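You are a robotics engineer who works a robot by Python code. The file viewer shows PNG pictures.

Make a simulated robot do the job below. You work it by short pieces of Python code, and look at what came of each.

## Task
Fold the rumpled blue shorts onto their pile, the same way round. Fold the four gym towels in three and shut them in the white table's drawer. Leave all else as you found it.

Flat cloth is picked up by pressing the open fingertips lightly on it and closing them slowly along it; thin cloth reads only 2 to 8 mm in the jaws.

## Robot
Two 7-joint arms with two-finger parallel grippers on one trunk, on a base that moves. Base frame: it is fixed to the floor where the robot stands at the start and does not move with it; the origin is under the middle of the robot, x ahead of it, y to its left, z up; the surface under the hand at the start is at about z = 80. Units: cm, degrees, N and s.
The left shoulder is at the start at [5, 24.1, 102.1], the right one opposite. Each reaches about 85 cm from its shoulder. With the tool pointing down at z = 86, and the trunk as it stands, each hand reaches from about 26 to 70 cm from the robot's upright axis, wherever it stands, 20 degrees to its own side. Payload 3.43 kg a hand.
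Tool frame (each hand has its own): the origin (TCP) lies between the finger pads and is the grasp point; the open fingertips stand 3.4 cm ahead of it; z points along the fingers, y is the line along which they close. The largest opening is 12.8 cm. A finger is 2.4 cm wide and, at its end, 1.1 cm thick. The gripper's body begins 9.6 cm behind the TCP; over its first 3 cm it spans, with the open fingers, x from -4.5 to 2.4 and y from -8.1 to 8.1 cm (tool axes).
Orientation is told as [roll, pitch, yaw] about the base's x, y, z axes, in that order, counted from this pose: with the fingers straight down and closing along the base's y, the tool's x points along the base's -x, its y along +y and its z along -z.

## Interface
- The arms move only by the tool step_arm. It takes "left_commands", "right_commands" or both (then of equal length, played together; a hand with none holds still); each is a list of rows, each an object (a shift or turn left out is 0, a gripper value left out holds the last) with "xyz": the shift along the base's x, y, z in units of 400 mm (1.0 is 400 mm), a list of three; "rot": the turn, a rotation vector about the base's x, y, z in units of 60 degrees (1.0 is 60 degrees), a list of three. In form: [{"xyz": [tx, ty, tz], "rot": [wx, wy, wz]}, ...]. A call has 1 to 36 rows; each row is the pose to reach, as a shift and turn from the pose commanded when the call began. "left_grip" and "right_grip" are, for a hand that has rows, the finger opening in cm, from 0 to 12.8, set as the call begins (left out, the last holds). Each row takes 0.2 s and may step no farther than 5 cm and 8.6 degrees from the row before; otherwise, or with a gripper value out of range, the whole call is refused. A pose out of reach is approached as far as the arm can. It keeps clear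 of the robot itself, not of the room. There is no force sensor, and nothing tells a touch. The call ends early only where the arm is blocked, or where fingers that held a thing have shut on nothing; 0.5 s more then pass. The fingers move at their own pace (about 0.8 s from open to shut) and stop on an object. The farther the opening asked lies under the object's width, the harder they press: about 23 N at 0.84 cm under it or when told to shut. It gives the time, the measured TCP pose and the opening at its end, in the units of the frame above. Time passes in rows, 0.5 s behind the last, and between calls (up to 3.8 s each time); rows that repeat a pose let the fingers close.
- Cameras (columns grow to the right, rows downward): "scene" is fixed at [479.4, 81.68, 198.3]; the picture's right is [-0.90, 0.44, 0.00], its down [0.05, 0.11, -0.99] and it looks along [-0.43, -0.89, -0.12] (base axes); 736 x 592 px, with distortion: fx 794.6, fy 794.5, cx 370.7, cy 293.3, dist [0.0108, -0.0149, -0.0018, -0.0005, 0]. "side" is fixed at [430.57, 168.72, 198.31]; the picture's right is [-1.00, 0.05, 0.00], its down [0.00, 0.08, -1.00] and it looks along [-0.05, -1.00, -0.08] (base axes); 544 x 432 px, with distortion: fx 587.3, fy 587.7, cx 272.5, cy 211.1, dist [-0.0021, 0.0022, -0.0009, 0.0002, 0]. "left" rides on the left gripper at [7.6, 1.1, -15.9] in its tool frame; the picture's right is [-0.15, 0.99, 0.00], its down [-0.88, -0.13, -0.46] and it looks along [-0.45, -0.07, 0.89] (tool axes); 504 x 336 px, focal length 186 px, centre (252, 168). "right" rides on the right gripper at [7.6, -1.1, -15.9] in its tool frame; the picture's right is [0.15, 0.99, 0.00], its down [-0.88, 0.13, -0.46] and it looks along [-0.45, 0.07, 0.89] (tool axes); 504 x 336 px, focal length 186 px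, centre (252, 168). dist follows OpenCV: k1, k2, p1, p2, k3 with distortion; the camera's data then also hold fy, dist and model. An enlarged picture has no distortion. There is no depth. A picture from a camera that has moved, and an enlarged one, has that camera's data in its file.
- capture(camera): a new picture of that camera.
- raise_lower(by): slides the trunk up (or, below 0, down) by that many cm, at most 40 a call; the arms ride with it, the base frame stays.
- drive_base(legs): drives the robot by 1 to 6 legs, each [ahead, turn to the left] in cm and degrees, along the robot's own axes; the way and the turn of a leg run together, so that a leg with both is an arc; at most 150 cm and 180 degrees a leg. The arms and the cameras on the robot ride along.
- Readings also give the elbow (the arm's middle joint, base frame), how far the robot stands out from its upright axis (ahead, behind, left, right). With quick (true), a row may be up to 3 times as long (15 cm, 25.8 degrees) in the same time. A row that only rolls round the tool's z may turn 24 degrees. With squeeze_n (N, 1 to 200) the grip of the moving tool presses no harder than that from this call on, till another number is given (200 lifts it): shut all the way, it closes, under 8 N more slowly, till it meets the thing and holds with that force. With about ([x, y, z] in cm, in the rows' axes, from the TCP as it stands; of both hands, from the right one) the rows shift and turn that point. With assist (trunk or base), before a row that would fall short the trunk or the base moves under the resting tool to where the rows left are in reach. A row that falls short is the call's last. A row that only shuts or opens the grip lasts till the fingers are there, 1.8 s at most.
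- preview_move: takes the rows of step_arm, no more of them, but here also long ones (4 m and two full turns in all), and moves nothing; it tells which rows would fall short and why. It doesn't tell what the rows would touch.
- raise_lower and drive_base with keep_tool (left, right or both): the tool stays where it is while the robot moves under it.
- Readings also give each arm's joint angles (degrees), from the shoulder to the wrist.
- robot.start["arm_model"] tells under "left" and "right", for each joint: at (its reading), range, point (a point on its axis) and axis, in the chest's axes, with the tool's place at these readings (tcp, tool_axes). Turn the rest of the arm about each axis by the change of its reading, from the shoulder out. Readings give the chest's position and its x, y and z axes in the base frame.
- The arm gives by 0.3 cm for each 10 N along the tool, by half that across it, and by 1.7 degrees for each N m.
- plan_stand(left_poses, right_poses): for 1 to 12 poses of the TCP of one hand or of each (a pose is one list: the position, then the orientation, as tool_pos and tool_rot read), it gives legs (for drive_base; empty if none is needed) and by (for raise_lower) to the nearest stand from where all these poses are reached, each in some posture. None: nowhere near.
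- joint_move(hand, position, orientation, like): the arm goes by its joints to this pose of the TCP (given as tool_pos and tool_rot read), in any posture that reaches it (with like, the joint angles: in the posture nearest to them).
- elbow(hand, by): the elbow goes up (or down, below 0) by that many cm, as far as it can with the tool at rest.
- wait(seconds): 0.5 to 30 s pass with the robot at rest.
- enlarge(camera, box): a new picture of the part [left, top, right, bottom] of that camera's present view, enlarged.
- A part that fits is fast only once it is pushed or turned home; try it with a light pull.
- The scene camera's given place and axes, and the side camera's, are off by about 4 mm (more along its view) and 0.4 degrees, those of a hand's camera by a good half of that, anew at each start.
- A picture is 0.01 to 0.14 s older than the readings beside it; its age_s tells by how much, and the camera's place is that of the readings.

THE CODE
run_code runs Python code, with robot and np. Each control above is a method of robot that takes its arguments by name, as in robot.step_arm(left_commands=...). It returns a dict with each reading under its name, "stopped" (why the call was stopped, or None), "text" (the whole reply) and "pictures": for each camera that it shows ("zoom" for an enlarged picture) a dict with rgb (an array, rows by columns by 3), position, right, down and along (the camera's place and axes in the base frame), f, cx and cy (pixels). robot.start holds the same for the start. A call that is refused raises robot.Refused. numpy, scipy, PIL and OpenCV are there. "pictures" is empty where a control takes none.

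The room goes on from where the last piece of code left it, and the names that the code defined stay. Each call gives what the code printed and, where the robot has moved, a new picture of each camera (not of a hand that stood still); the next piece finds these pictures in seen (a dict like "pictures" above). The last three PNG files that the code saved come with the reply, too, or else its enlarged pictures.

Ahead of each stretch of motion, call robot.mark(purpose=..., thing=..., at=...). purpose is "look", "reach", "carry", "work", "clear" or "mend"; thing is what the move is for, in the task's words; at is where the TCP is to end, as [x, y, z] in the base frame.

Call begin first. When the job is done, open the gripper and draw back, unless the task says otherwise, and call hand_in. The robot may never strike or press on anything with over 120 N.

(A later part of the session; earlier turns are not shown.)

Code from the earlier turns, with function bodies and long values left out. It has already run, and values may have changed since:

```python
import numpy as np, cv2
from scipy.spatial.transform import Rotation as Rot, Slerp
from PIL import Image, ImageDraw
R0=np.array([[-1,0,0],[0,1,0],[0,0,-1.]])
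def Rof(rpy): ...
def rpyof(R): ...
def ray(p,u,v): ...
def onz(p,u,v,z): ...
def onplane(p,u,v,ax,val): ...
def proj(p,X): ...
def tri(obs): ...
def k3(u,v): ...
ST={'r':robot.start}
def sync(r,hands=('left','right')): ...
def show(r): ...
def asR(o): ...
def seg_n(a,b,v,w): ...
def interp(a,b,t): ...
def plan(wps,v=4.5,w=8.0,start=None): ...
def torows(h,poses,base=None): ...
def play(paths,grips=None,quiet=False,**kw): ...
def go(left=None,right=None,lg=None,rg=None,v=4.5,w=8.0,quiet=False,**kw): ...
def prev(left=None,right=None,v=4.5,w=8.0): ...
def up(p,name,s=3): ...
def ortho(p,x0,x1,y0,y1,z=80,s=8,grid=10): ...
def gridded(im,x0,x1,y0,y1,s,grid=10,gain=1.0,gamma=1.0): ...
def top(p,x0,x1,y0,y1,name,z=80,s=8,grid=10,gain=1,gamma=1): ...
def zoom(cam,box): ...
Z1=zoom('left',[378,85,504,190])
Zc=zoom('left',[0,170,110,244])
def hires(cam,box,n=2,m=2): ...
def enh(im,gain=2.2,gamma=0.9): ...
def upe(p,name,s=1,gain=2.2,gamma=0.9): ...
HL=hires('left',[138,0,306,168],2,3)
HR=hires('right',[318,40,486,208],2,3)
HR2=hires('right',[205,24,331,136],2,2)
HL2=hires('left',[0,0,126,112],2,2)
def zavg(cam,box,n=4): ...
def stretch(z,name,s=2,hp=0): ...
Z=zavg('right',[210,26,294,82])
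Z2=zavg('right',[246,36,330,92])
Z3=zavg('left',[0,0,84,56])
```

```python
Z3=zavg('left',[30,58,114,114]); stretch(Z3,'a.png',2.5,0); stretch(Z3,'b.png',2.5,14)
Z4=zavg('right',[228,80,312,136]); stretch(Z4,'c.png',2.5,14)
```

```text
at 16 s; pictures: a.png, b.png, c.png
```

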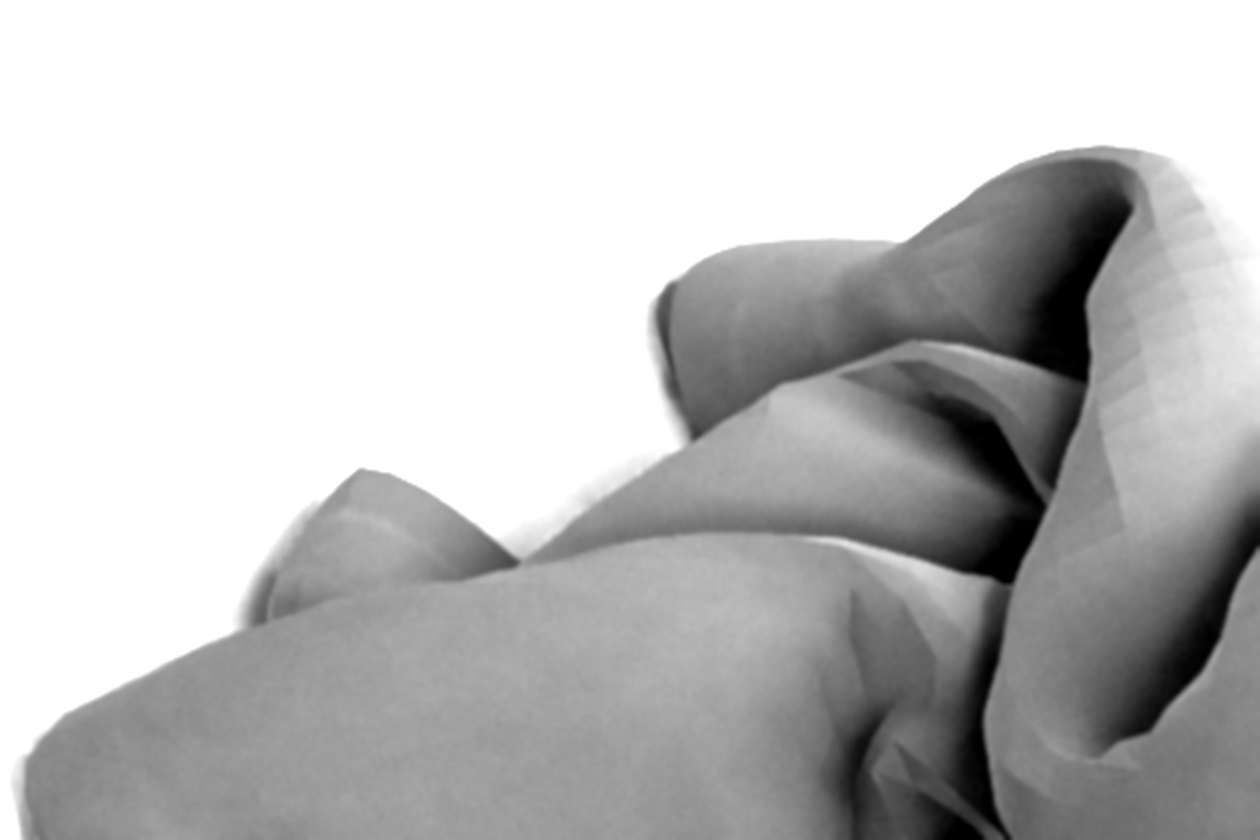

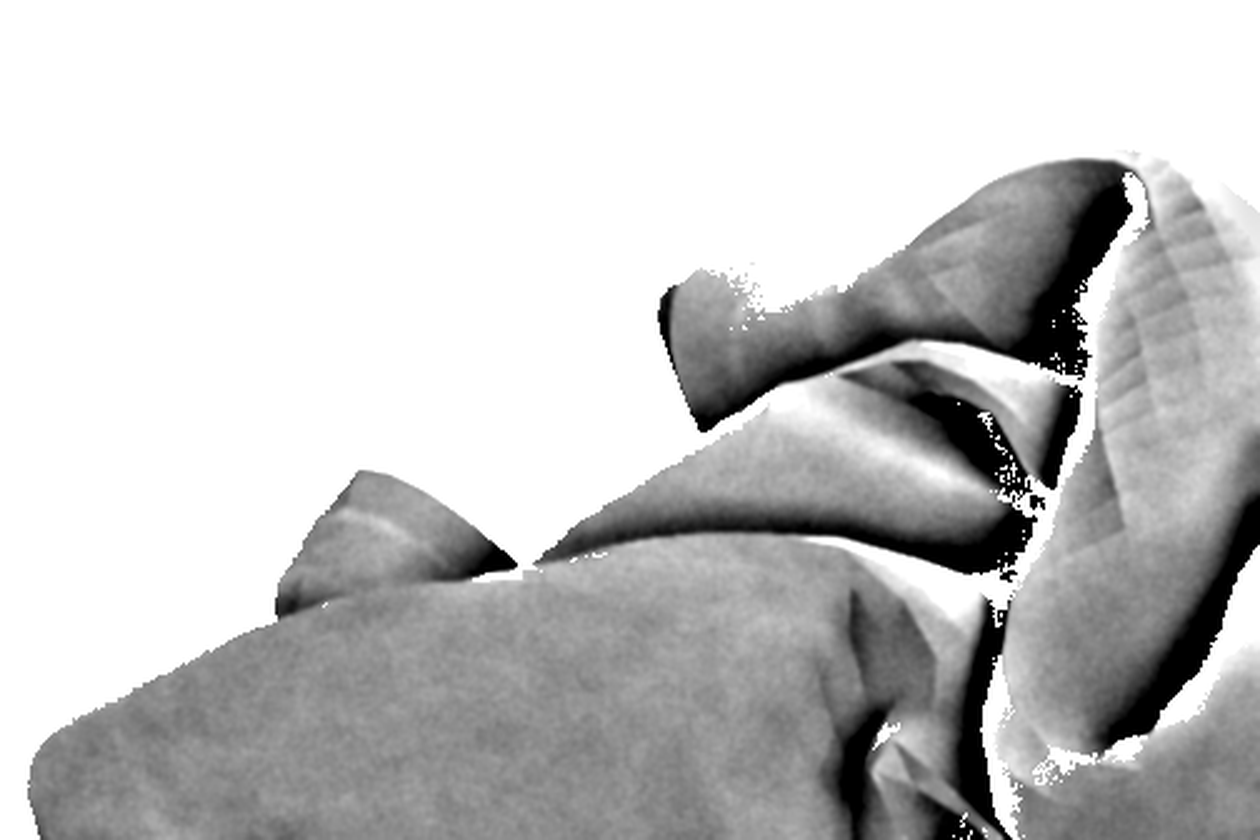

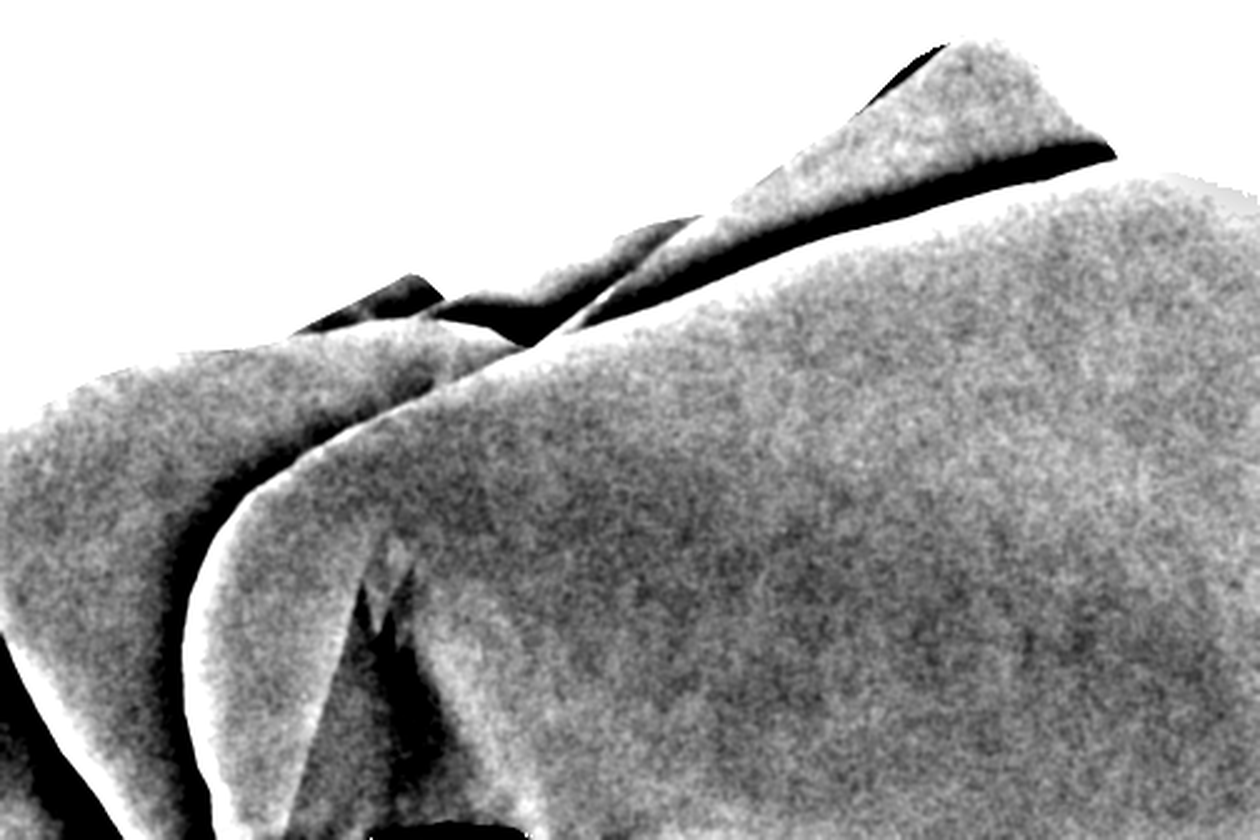

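```python
def ob(p,u,v,s=1):
    H,W=p['rgb'].shape[:2]
    return (p,W-(u+.5)/s,H-(v+.5)/s)
pts={
'C1':[ob(HR2,243,410,1.2),ob(HL2,873,565,1.2),ob(Zc,603,290,2)],
'C1z':[ob(HR2,243,410,1.2),ob(Z1,135,313,1.5)],
'C1b':[ob(HR2,290,418,1.2),ob(HL2,888,593,1.2)],
'C2':[ob(HR2,848,540,1.2),ob(Z1,470,380,1.5)],
'Cm':[ob(HR2,680,646,1.2),ob(Z1,340,413,1.5)],
'D1':[ob(HR2,289,636,1.2),ob(Z1,192,430,1.5),ob(Zc,503,447,2)],
'D2':[ob(HR2,785,671,1.2),ob(Z1,395,427,1.5),ob(Zc,795,556,2)],
'Dm':[ob(HR2,575,749,1.2),ob(Z1,280,455,1.5),ob(Zc,603,510,2)],
'W1':[ob(HR2,333,129,1.2),ob(HL2,260,209,1.2)],
'tip':[ob(HR2,590,15,1.2),ob(HL2,408,120,1.2)],
'apex':[ob(HR2,315,270,1.2),ob(HL2,810,375,1.2)],
'leftend':[ob(HR2,80,255,1.2),ob(HL2,100,350,1.2)],
'farR':[ob(HR2,750,92,1.2),ob(Z1,568,228,1.5)],
'farM':[ob(HR2,600,13,1.2),ob(Z1,445,180,1.5)],
'pile waist L':[ob(HL,261,697),ob(HR,48,622)],
'pile far R':[ob(HL,895,375),ob(HR,900,393)],
'pile leg':[ob(HL,153,424),ob(HR,176,382)],
'pile leg2':[ob(HL,166,456),ob(HR,155,413)],
'pile leg3':[ob(HL,179,488),ob(HR,176,443)],
'pile waist R':[ob(HR,288,910),ob(Zc,103,232,2)],
'pile far R2':[ob(HR,900,395),ob(Zc,582,238,2)],
'yellow corner':[ob(HL,510,212),ob(HR,692,225)],
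}
for k,o in pts.items():
    X,e=tri(o); print(k,X,np.array(e))
```

```text
C1 [ 61.24 127.47  89.  ] [10.37 20.5   7.82]
C1z [ 61.25 127.63  89.36] [4.47 1.66]
C1b [ 61.47 126.41  88.48] [ 8.73 12.94]
C2 [ 64.26 109.16  80.41] [5.01 1.87]
Cm [ 59.77 114.45  81.98] [7.27 2.72]
D1 [ 58.51 126.33  80.06] [7.84 7.35 4.37]
D2 [ 60.05 111.13  80.45] [9.48 3.61 0.6 ]
Dm [ 56.99 117.44  80.22] [15.81  3.16  6.98]
W1 [ 75.96 129.97  80.66] [3.37 4.12]
tip [ 83.44 120.64  79.05] [27.13 31.92]
apex [ 64.99 126.52  91.01] [1.86 2.52]
leftend [ 69.5  137.74  80.47] [6.43 7.77]
farR [ 80.34 113.48  81.29] [7.91 3.04]
farM [ 78.03 119.85  88.07] [3.6  1.31]
pile waist L [ 61.29 173.6   83.79] [5.39 5.3 ]
pile far R [ 78.97 146.46  84.06] [5.32 4.8 ]
pile leg [ 73.33 181.64  83.02] [5.24 5.15]
pile leg2 [ 71.4  180.38  83.33] [3.92 3.85]
pile leg3 [ 70.84 179.81  81.8 ] [5.05 4.94]
pile waist R [ 54.17 156.37  82.84] [5.32 0.96]
pile far R2 [ 79.01 146.88  83.86] [8.24 3.98]
yellow corner [ 88.94 164.64  83.45] [3.37 3.25]
at 16 s; pictures: none, as the robot has not moved
```

```python
def ori(yaw=0,pitch=0,roll=0):
    """spin the hand by yaw about the vertical first, then tilt about base y (pitch) and base x (roll)"""
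    return Rot.from_euler('x',roll,degrees=True).as_matrix()@Rot.from_euler('y',pitch,degrees=True).as_matrix()@Rot.from_euler('z',yaw,degrees=True).as_matrix()@R0
robot.mark(purpose='reach',thing='rumpled blue shorts',at=[80,133,102])
r=robot.raise_lower(by=10); sync(r); show(r)
prev(left=[([80,133,102],ori(-60,-15))],right=[([60,100,112],ori(25,-15))])
```

```text
left [55.22, 167.45, 129.88] [0.0, -29.9, 16.5] w 12.81 elb [19.4, 165.6, 133.0] q [1.5, 130.6, 29.4, 75.7, 117.9, -95.0, 19.7]
right [59.29, 119.43, 125.93] [0.1, -22.0, 1.3] w 12.81 elb [40.8, 93.8, 134.9] q [137.4, 5.8, -87.3, 66.5, -68.4, 104.2, -116.0]
t 17.7 base [14.3, 118.43, 1.2] chest [14.27, 118.5, 112.01] stopped None
left hand would fall short: row 10, 11, 12 (row 10: joint 1, 2 at its end (1 is at the shoulder); short by 3.8 cm and 6.0 degrees; another posture of the arm reaches the last pose; with assist the robot looks for a place from which the rows are in reach)
at 18 s; pictures: scene, right, left, side
```

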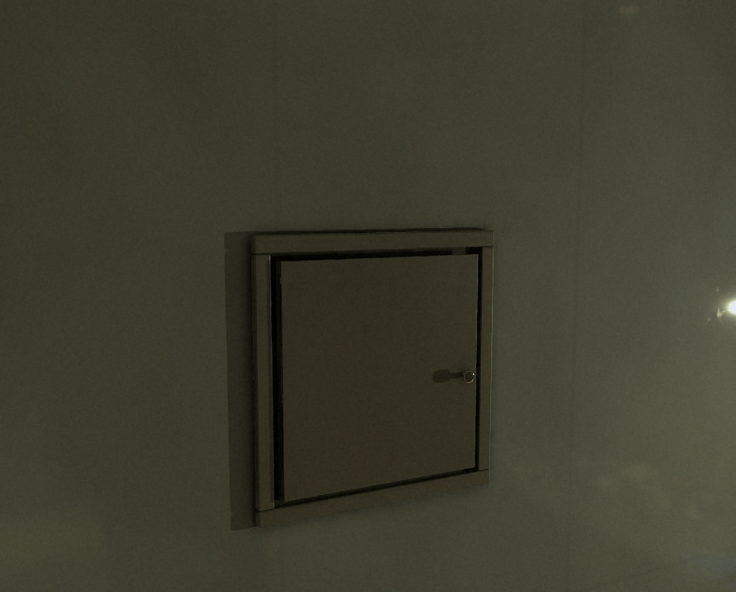

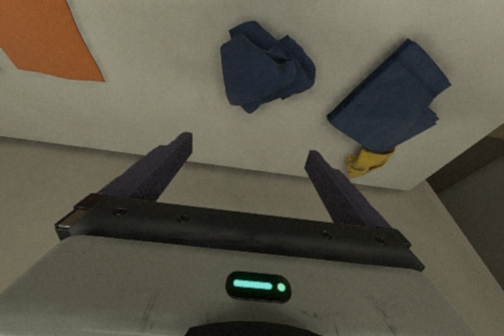

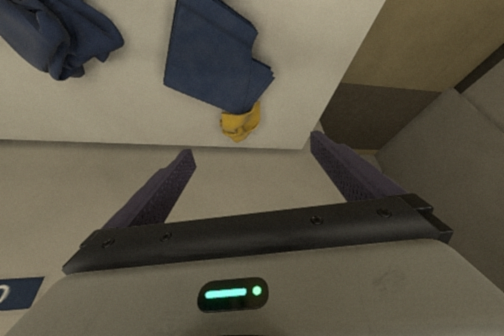

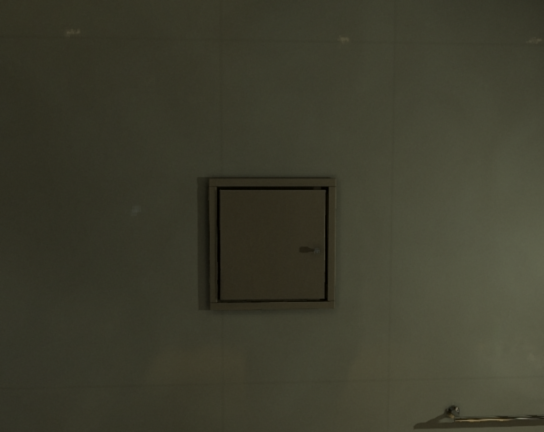

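```python
from scipy.optimize import least_squares
AM=robot.start['arm_model']
def fk(h,q,pts=False):
    m=AM[h]; T=np.eye(4); P=[]
    for i in range(7):
        a=np.array(m['axis'][i]);a=a/np.linalg.norm(a); p=np.array(m['point'][i])
        P.append(T[:3,:3]@p+T[:3,3])
        Rm=Rot.from_rotvec(a*np.radians(q[i]-m['at'][i])).as_matrix()
        Ti=np.eye(4);Ti[:3,:3]=Rm;Ti[:3,3]=p-Rm@p; T=T@Ti
    pos=T[:3,:3]@np.array(m['tcp'])+T[:3,3]; Rm=T[:3,:3]@np.array(m['tool_axes']).T
    return (pos,Rm,P) if pts else (pos,Rm)
def chest():
    r=ST['r']; return np.array(r['chest position']),np.array(r['chest axes']).T
def ik(h,pos,Rm,q0,ch=None,wq=0.002,qpref=None):
    c,Cm=ch or chest(); p=Cm.T@(np.array(pos)-c); Rt=Cm.T@asR(Rm)
    rg=np.array(AM[h]['range']); qp=np.array(q0 if qpref is None else qpref,float)
    def f(q):
        a,b=fk(h,q); return np.r_[a-p,np.degrees(Rot.from_matrix(b@Rt.T).as_rotvec())*0.5,wq*(q-qp)]
    s=least_squares(f,np.clip(q0,rg[:,0]+3.1,rg[:,1]-3.1),bounds=(rg[:,0]+3,rg[:,1]-3))
    _,_,P=fk(h,s.x,True)
    return s.x,np.linalg.norm(s.fun[:6]),Cm@P[3]+c
c,Cm=chest()
for h in ('left','right'):
    a,b=fk(h,ST['r'][h+'_joint angles']); print(Cm@a+c,rpyof(Cm@b))
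rng=np.random.default_rng(0)
def allik(h,pos,Rm,n=25,ch=None):
    rg=np.array(AM[h]['range']); out=[]
    for i in range(n):
        q,e,el=ik(h,pos,Rm,rng.uniform(rg[:,0],rg[:,1])*0.8,ch,qpref=rg.mean(1))
        if e<0.2 and not any(np.abs(q-o[0]).max()<10 for o in out): out.append((q,e,el))
    for q,e,el in out: print(h,q.round(),round(e,2),el.round())
    return out
_=allik('left',[80,133,102],ori(-60,-15)); print()
_=allik('left',[75,130,83.5],ori(0,0)); print()
_=allik('left',[55,135,83.5],ori(0,0)); print()
_=allik('right',[55,100,83.5],ori(0,0));print()
_=allik('right',[80,120,83.5],ori(0,-15))
```

```text
[ 55.23 167.46 129.88] [ -0.06 -29.93  16.47]
[ 59.28 119.45 126.  ] [  0.14 -22.12   1.33]
left [105.  12. -95.  47. -87.  86. 154.] 0.0 [ 48. 148. 120.]
left [  79.  -13.    2.   47.   -8. -112.  -53.] 0.01 [ 49. 137. 108.]
left [  82.   -1.  -27.   47.   26. -110.  -40.] 0.0 [ 50. 142. 109.]
left [ 81. -20.  19.  47. 153. 110. 119.] 0.0 [ 48. 133. 109.]

left [  63.   -9.  -16.   45.   11. -108.   17.] 0.0 [ 47. 138. 100.]
left [  87.    8.  -96.   45.  -87.   83. -144.] 0.0 [ 50. 146. 110.]

left [  80.   42.  -87.  112.  -99.   90. -111.] 0.0 [ 42. 162. 108.]
left [  52.   34.  -54.  112.   65. -112.   62.] 0.0 [ 40. 159.  97.]

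right [-60. 144.  43. 115. 103. -55.  66.] 0.0 [ 43.  78. 124.]
right [  75.   48.  -81.  115. -100.   92. -113.] 0.0 [ 42.  73. 106.]
right [  49.   40.  -49.  115.   66. -112.   61.] 0.0 [40. 76. 97.]
right [ -60.  144.   43.  115.  -77.   55. -113.] 0.0 [ 43.  78. 124.]

right [ 69. -20. -19.  29.   4. -86.  28.] 0.0 [ 47. 106. 104.]
right [  87.  -10. -102.   29.  -91.   71. -138.] 0.01 [ 50. 102. 110.]
at 18 s; pictures: none, as the robot has not moved
```

```python
Rl=ori(-60,-15)
q,e,el=ik('left',[80,134,102],Rl,[100,12,-90,47,90,-86,-26]); print(q,e,el)
r=robot.joint_move(hand='left',position=[80,134,102],orientation=rpyof(Rl).tolist(),like=q.tolist()); sync(r); show(r)
D=robot.capture(camera='left')['pictures']['left']; upe(D,'a.png',3,2.0)
```

```text
[103.19  13.79 -90.18  48.35  89.35 -88.19 -26.63] 5.121316674331336e-05 [ 48.39 148.82 118.97]
left [80.02, 133.95, 102.01] [13.0, -7.3, -60.8] w 12.81 elb [48.6, 148.7, 118.2] q [101.3, 13.5, -85.7, 47.9, 85.3, -90.1, -26.9]
right [59.24, 119.45, 126.02] [0.1, -22.1, 1.3] w 12.81 elb [40.7, 93.8, 135.0] q [137.5, 5.8, -87.4, 66.5, -68.2, 104.2, -116.0]
t 22.1 base [14.3, 118.43, 1.2] chest [14.26, 118.49, 112.04] stopped None
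at 22 s; pictures: scene, left, side, a.png
```

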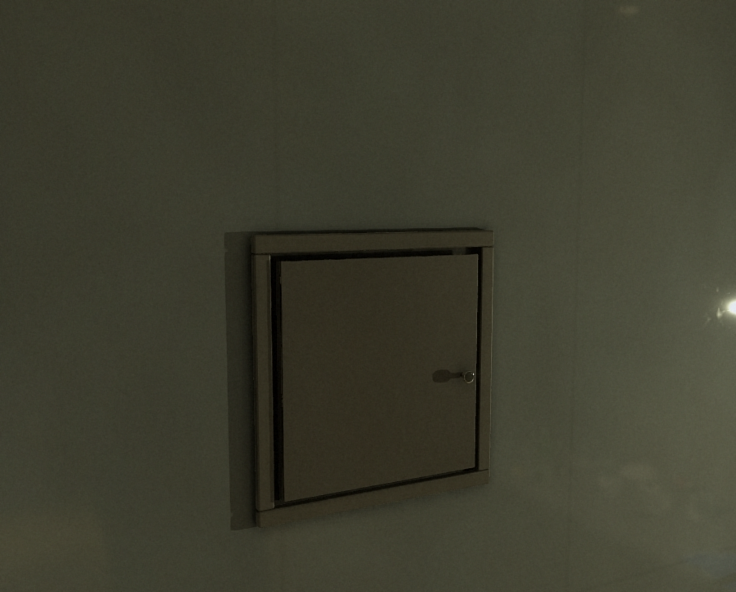

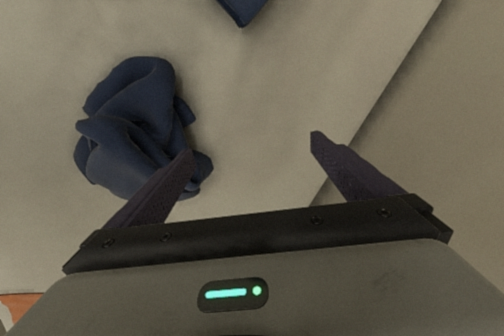

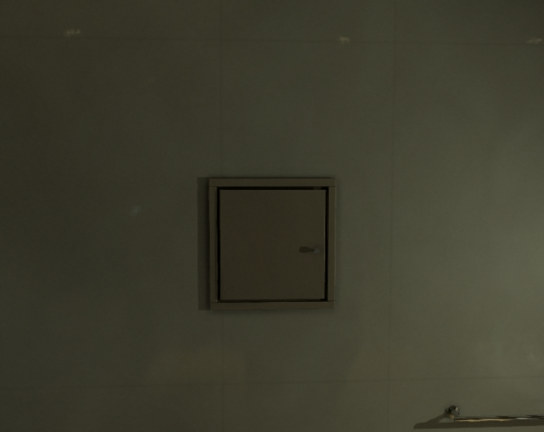

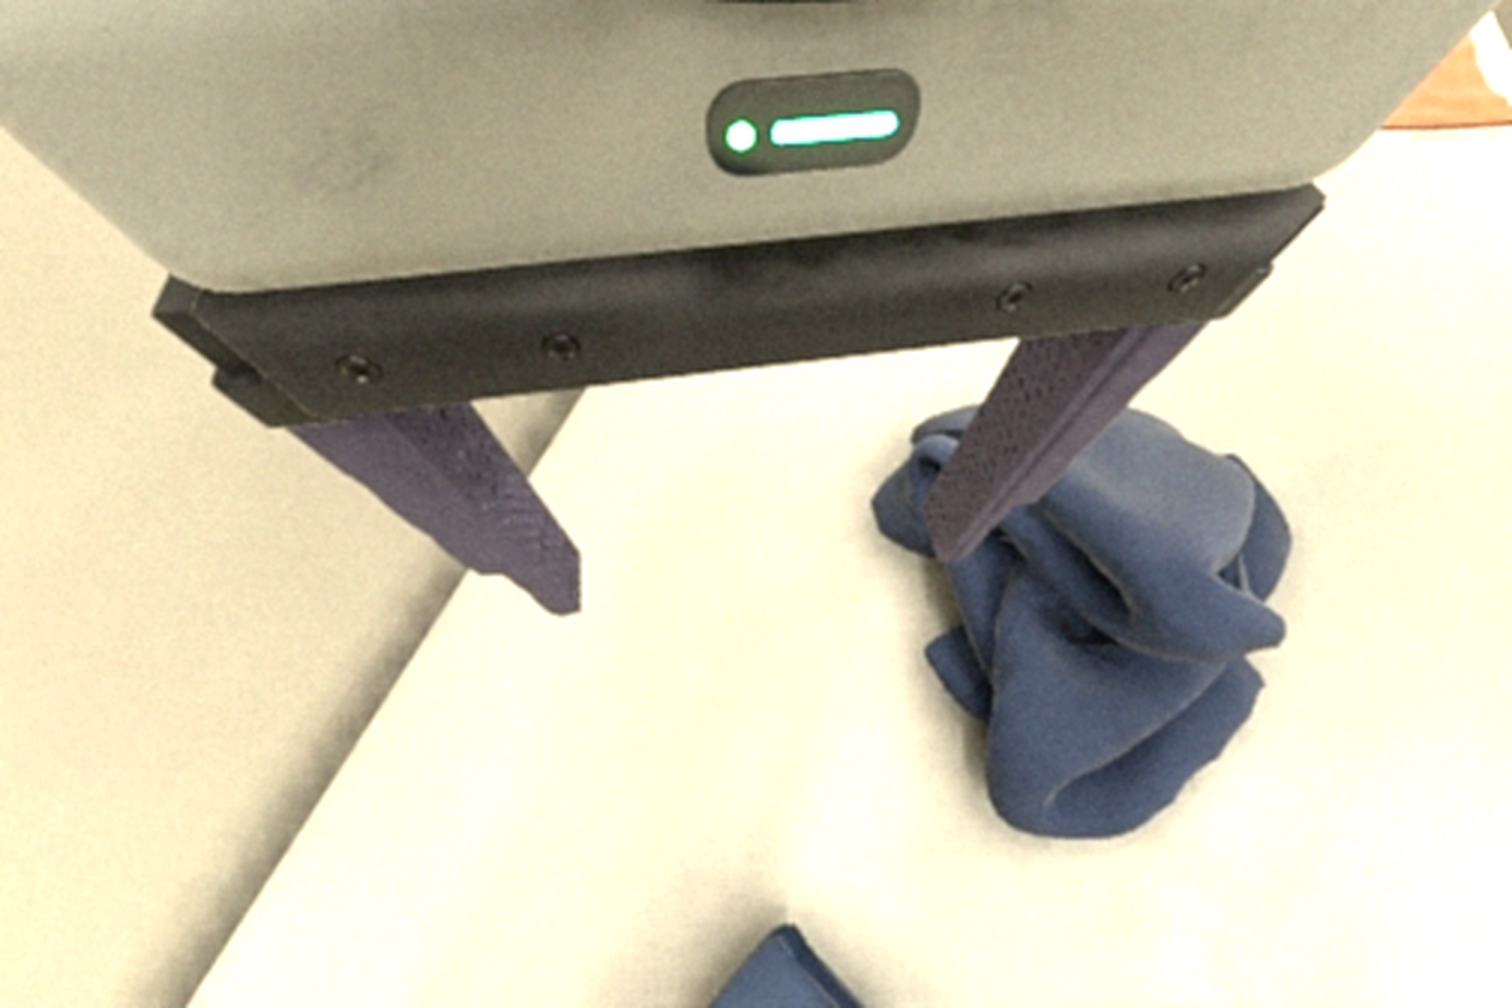

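```python
HD=hires('left',[62,44,230,212],2,3); upe(HD,'a.png',1.1,3.2)
Z5=zavg('left',[140,84,224,140]); stretch(Z5,'b.png',2.5,20)
Z6=zavg('left',[150,140,234,196]); stretch(Z6,'c.png',2.5,0)
```

```text
at 22 s; pictures: a.png, b.png, c.png
```

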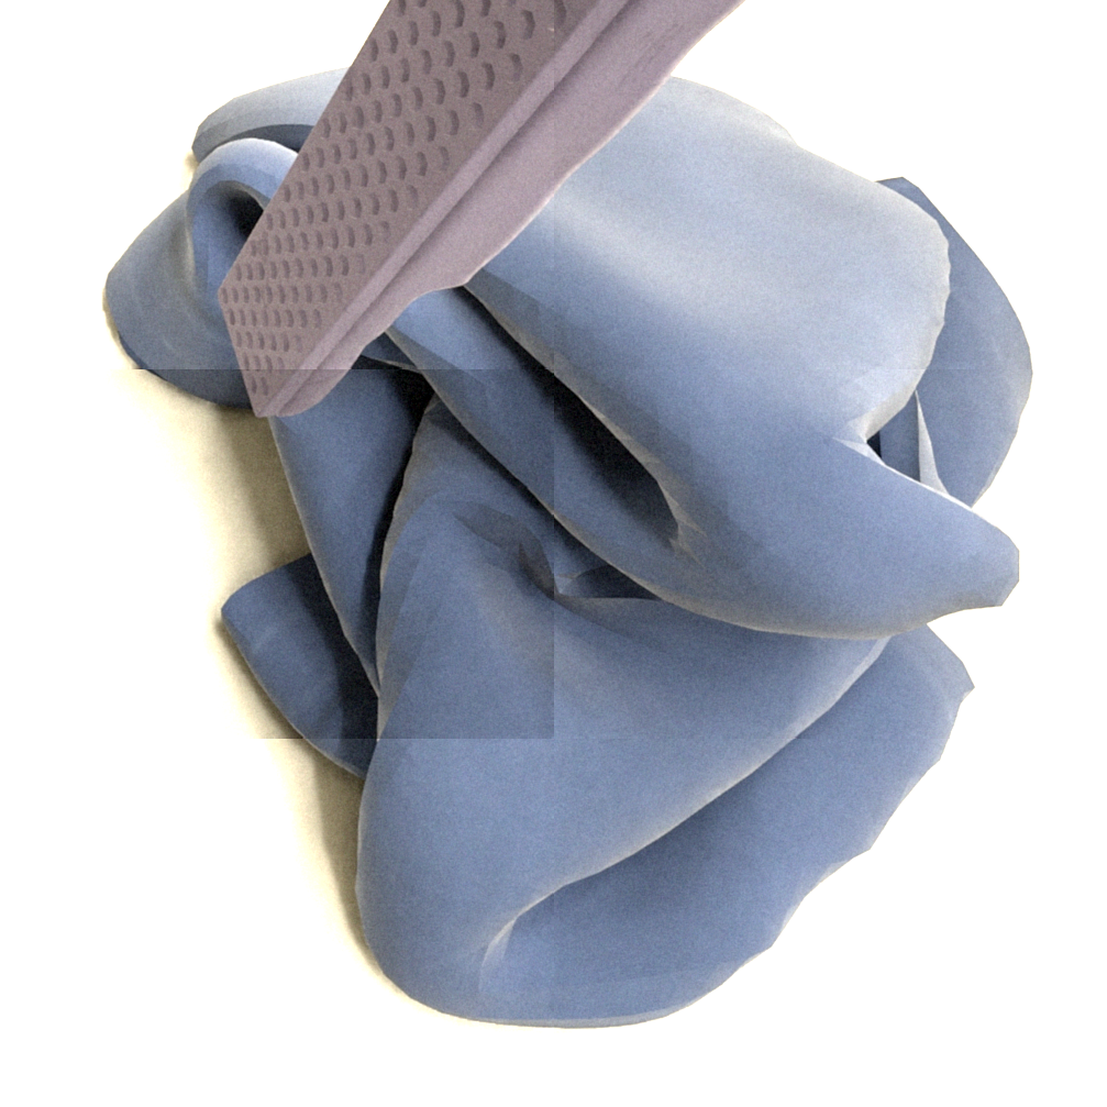

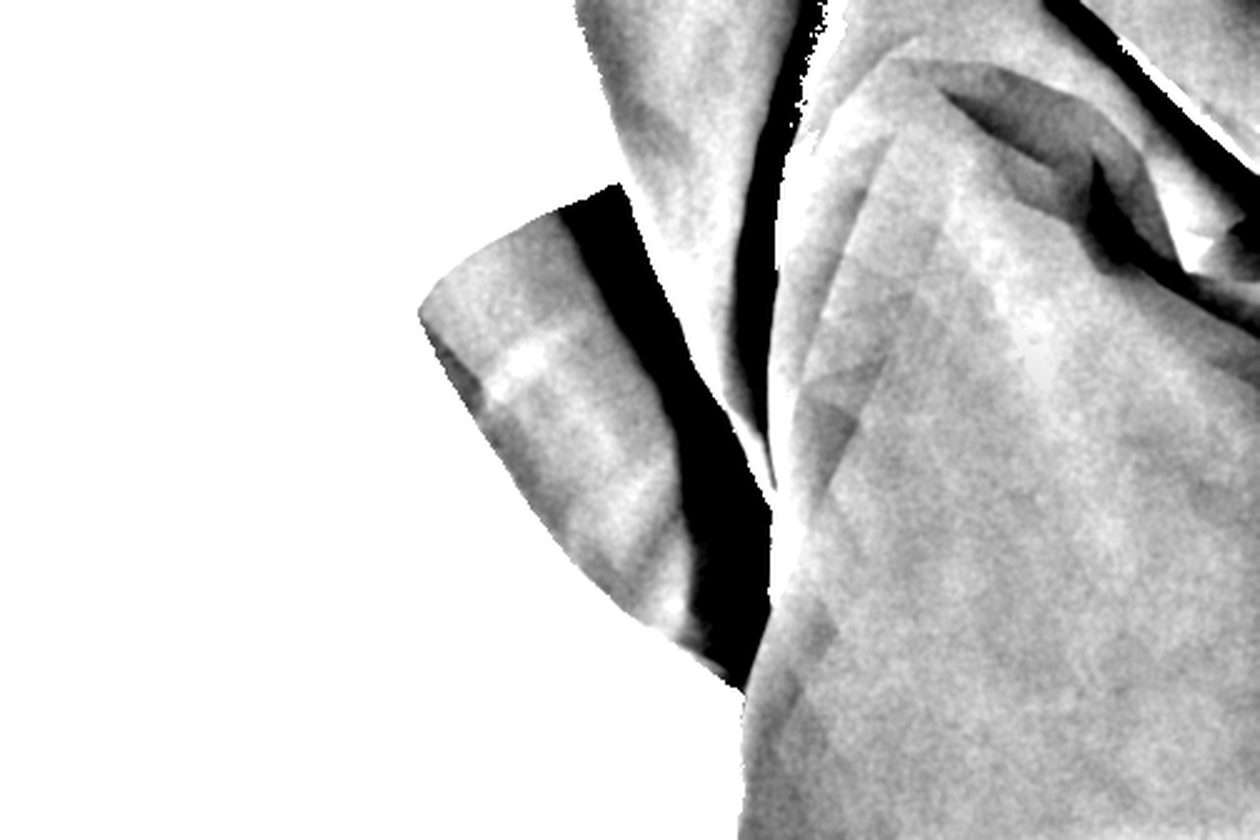

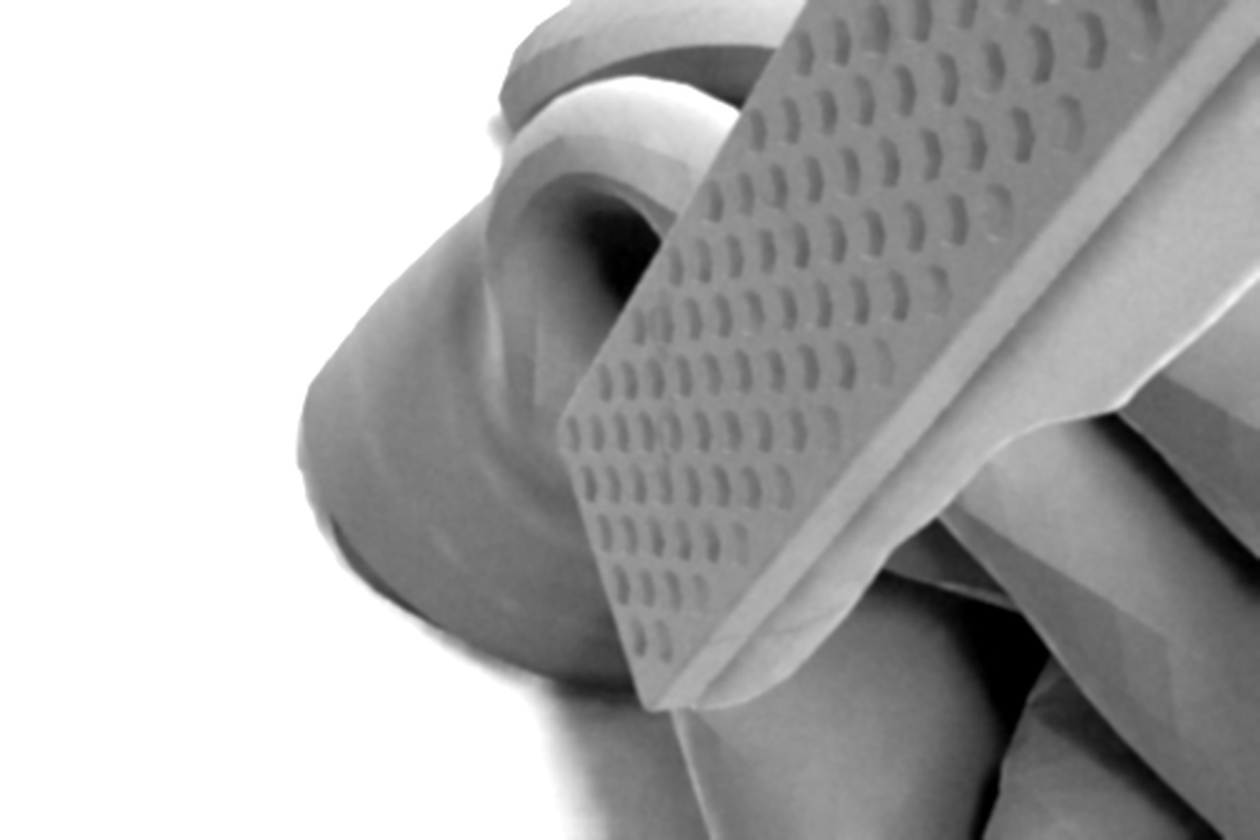

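```python
print('W1',tri([ob(HD,222,606,1.1),ob(HR2,333,129,1.2),ob(HL2,260,209,1.2)]))
for z in (80.5,81,82,83):
    print(z,[onz(*ob(HD,u,v,1.1),z)[:2] for u,v in [(106,280),(104,305),(125,352),(240,408),(190,190),(222,606),(310,555),(360,778)]])
print([onz(*ob(HR2,u,v,1.2),81)[:2] for u,v in [(598,13),(555,48),(675,75)]])
print([onz(*ob(HL2,u,v,1.2),81)[:2] for u,v in [(405,122),(420,190),(440,100)]])
top(HD,55,90,105,142,'a.png',z=81,s=26,grid=5,gain=3.2)
top(HR2,55,90,105,142,'b.png',z=81,s=26,grid=5,gain=3.2)
top(HL2,55,90,105,142,'c.png',z=81,s=26,grid=5,gain=3.0)
```

```text
W1 (array([ 75.77, 130.01,  80.84]), [np.float64(4.7), np.float64(5.23), np.float64(2.87)])
80.5 [array([ 81.86, 120.13]), array([ 81.65, 121.09]), array([ 80.51, 122.65]), array([ 76.59, 123.68]), array([ 80.09, 115.91]), array([ 75.66, 129.93]), array([ 73.69, 127.74]), array([ 71.31, 133.32])]
81 [array([ 81.74, 120.42]), array([ 81.54, 121.37]), array([ 80.4, 122.9]), array([ 76.55, 123.92]), array([ 79.99, 116.26]), array([ 75.63, 130.09]), array([ 73.68, 127.93]), array([ 71.34, 133.43])]
82 [array([ 81.5, 121. ]), array([ 81.3 , 121.92]), array([ 80.2 , 123.42]), array([ 76.45, 124.4 ]), array([ 79.8 , 116.96]), array([ 75.56, 130.4 ]), array([ 73.67, 128.3 ]), array([ 71.39, 133.65])]
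83 [array([ 81.26, 121.58]), array([ 81.07, 122.48]), array([ 80.  , 123.93]), array([ 76.36, 124.89]), array([ 79.61, 117.66]), array([ 75.49, 130.71]), array([ 73.66, 128.67]), array([ 71.45, 133.86])]
[array([ 83.9 , 120.25]), array([ 81.65, 121.8 ]), array([ 81.27, 116.57])]
[array([ 79.93, 123.21]), array([ 76.95, 124.39]), array([ 81.11, 121.37])]
at 22 s; pictures: a.png, b.png, c.png
```

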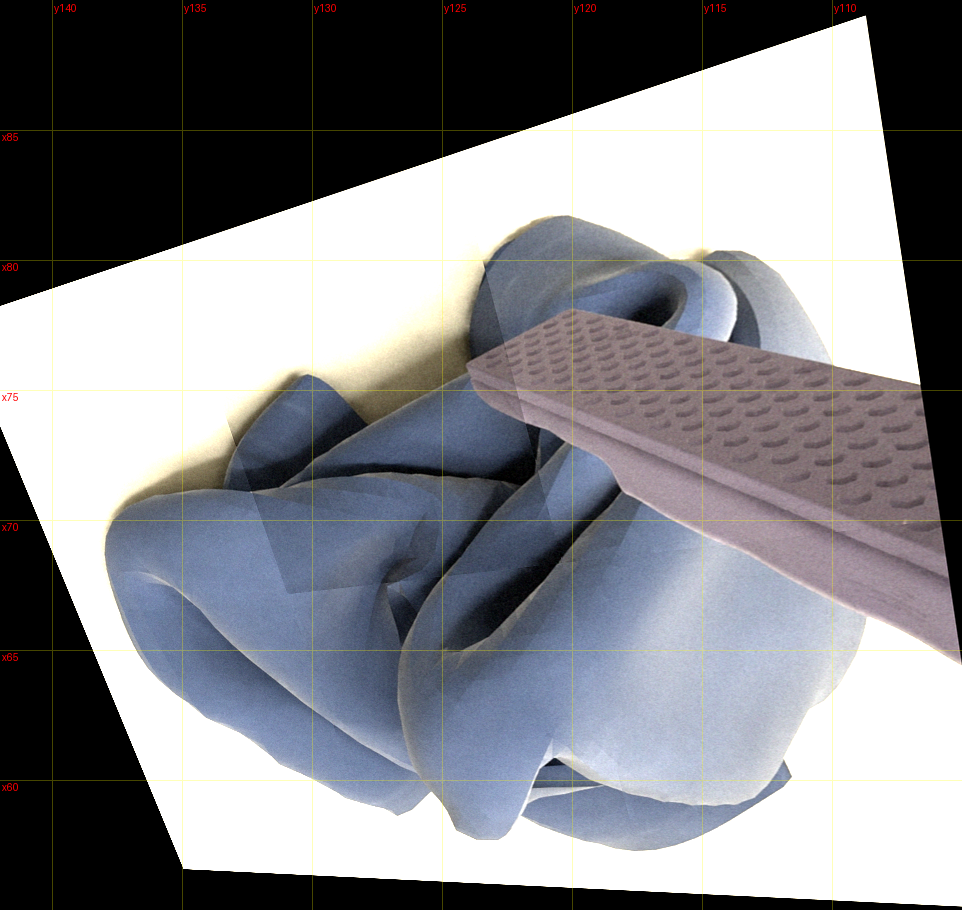

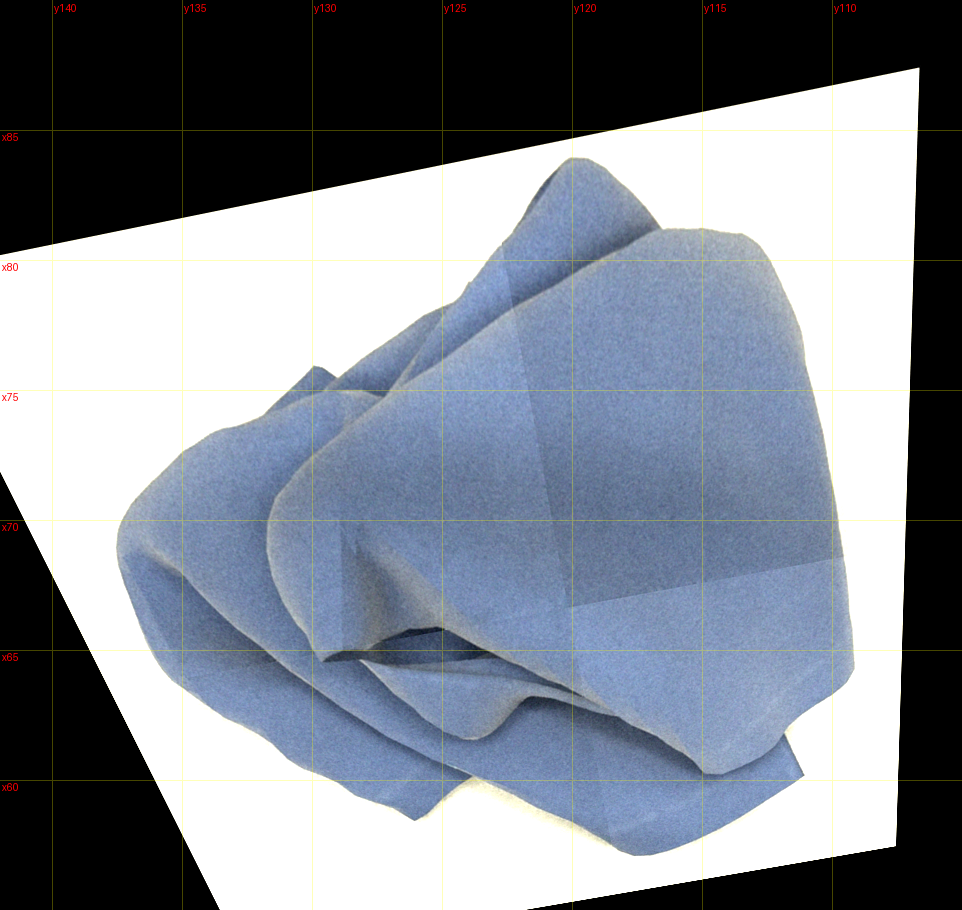

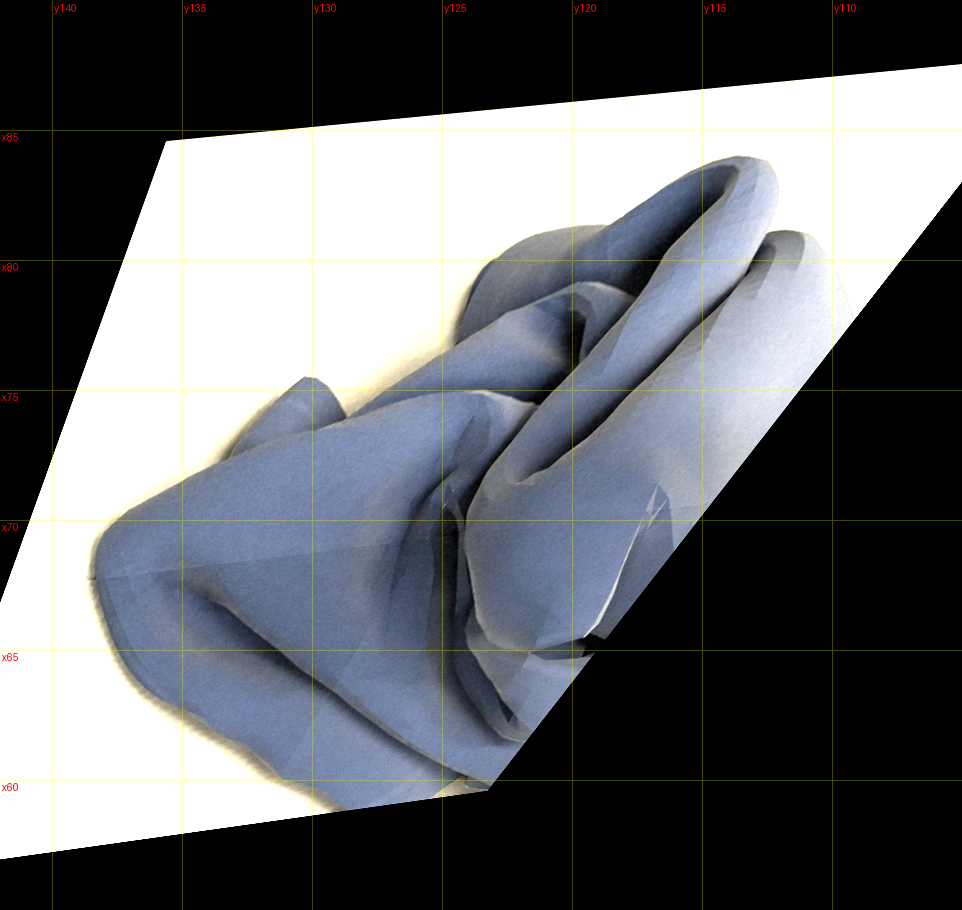

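```python
robot.mark(purpose='reach',thing='rumpled blue shorts (left waist corner)',at=[73.9,130.8,83.3])
def chk(h,wps):
    q=np.array(ST['r'][h+'_joint angles'],float)
    for wp in wps:
        q,e,el=ik(h,wp[0],wp[1],q); print(h,np.array(wp[0]),q.round(),round(e,2),el.round())
w=[([74.2,131.0,92],ori(-160,0))]
chk('left',w+[([73.9,130.8,83.3],ori(-160,0))])
r=go(left=w,lg=6.2)
E=robot.capture(camera='left')['pictures']['left']; upe(E,'a.png',3,2.0)
```

```text
left [ 74.2 131.   92. ] [  93.   12.  -87.   51.   90.  -94. -122.] 0.0 [ 49. 148. 113.]
left [ 73.9 130.8  83.3] [  85.   12.  -90.   52.   87.  -86. -122.] 0.0 [ 49. 148. 109.]
left [74.23, 131.06, 91.93] [0.3, -0.2, -160.3] w 6.16 elb [49.3, 147.8, 113.4] q [92.7, 11.9, -87.4, 50.6, 90.4, -94.0, -122.7]
right [59.24, 119.48, 126.03] [0.1, -22.1, 1.3] w 12.81 elb [40.7, 93.9, 134.8] q [137.6, 5.6, -87.4, 66.0, -68.2, 104.4, -116.3]
t 25.2 base [14.3, 118.43, 1.3] chest [14.26, 118.51, 111.85] stopped None
at 25 s; pictures: scene, left, side, a.png
```

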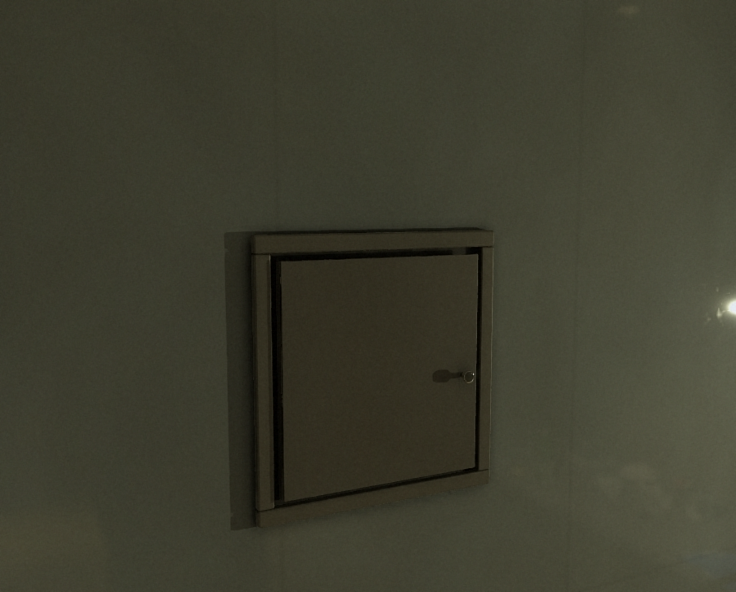

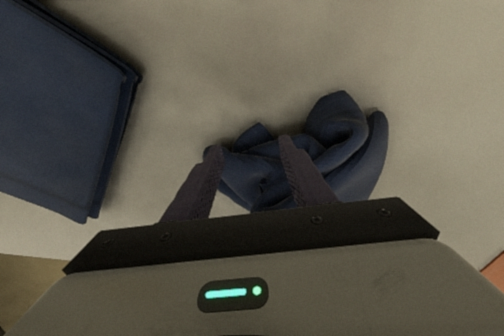

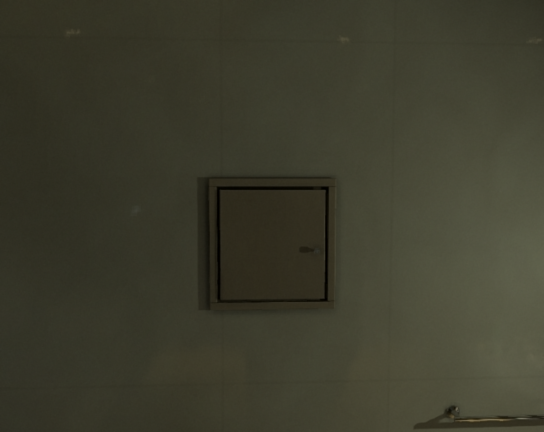

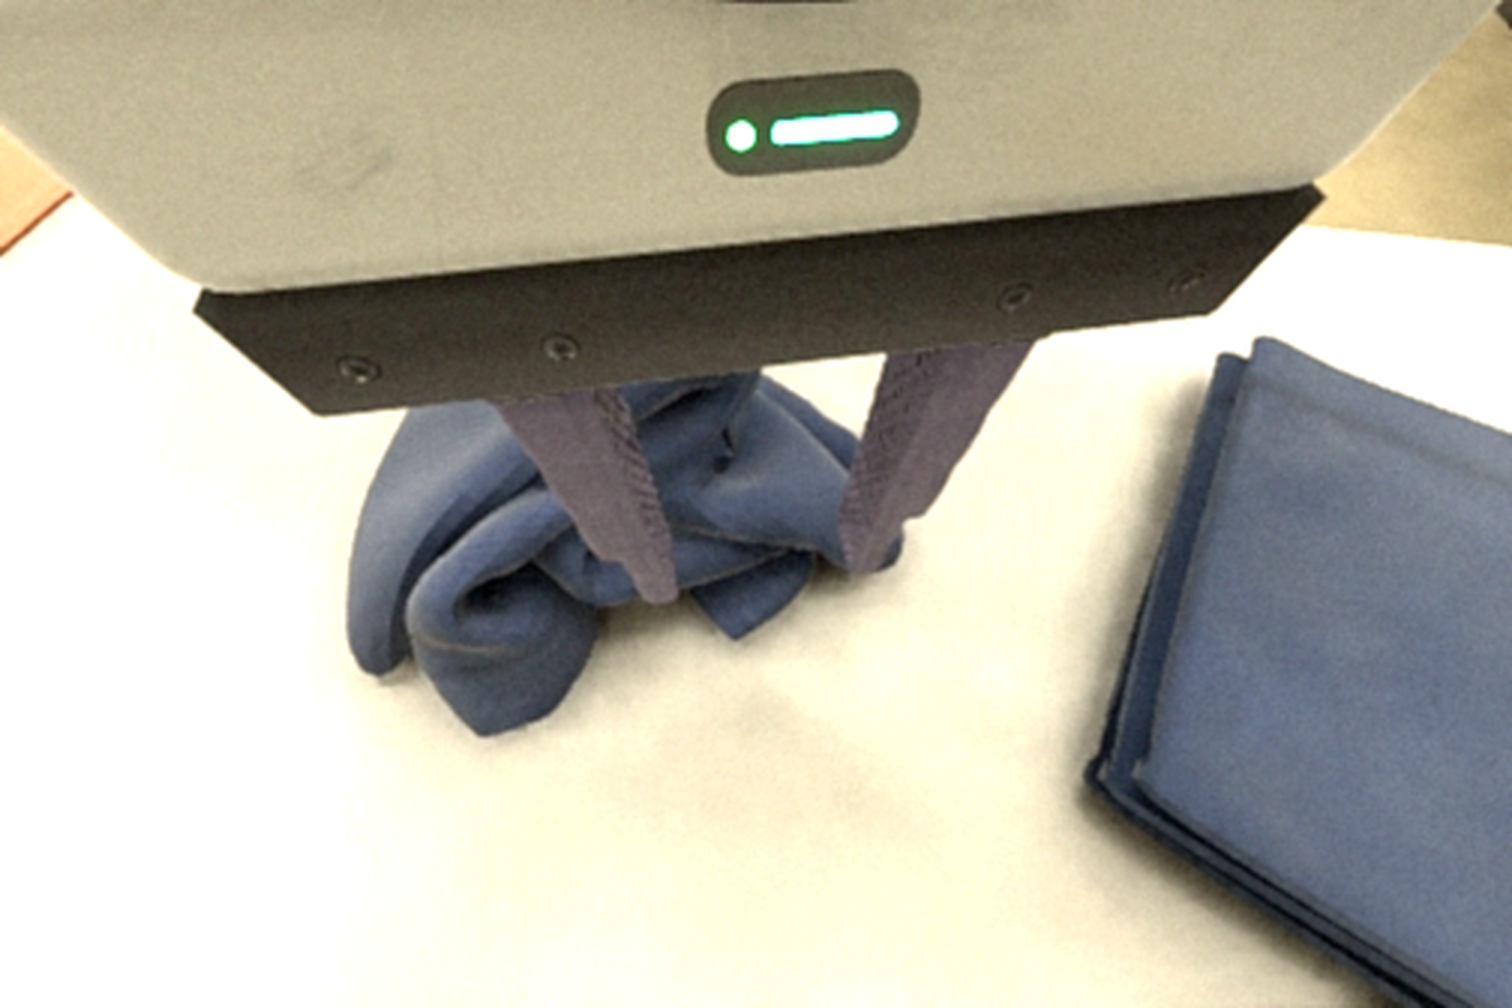

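```python
HE=hires('left',[226,80,394,192],2,2); upe(HE,'a.png',1.3,3.6)
top(HE,62,88,108,142,'b.png',z=80.6,s=30,grid=2,gain=3.6)
```

```text
at 25 s; pictures: a.png, b.png
```

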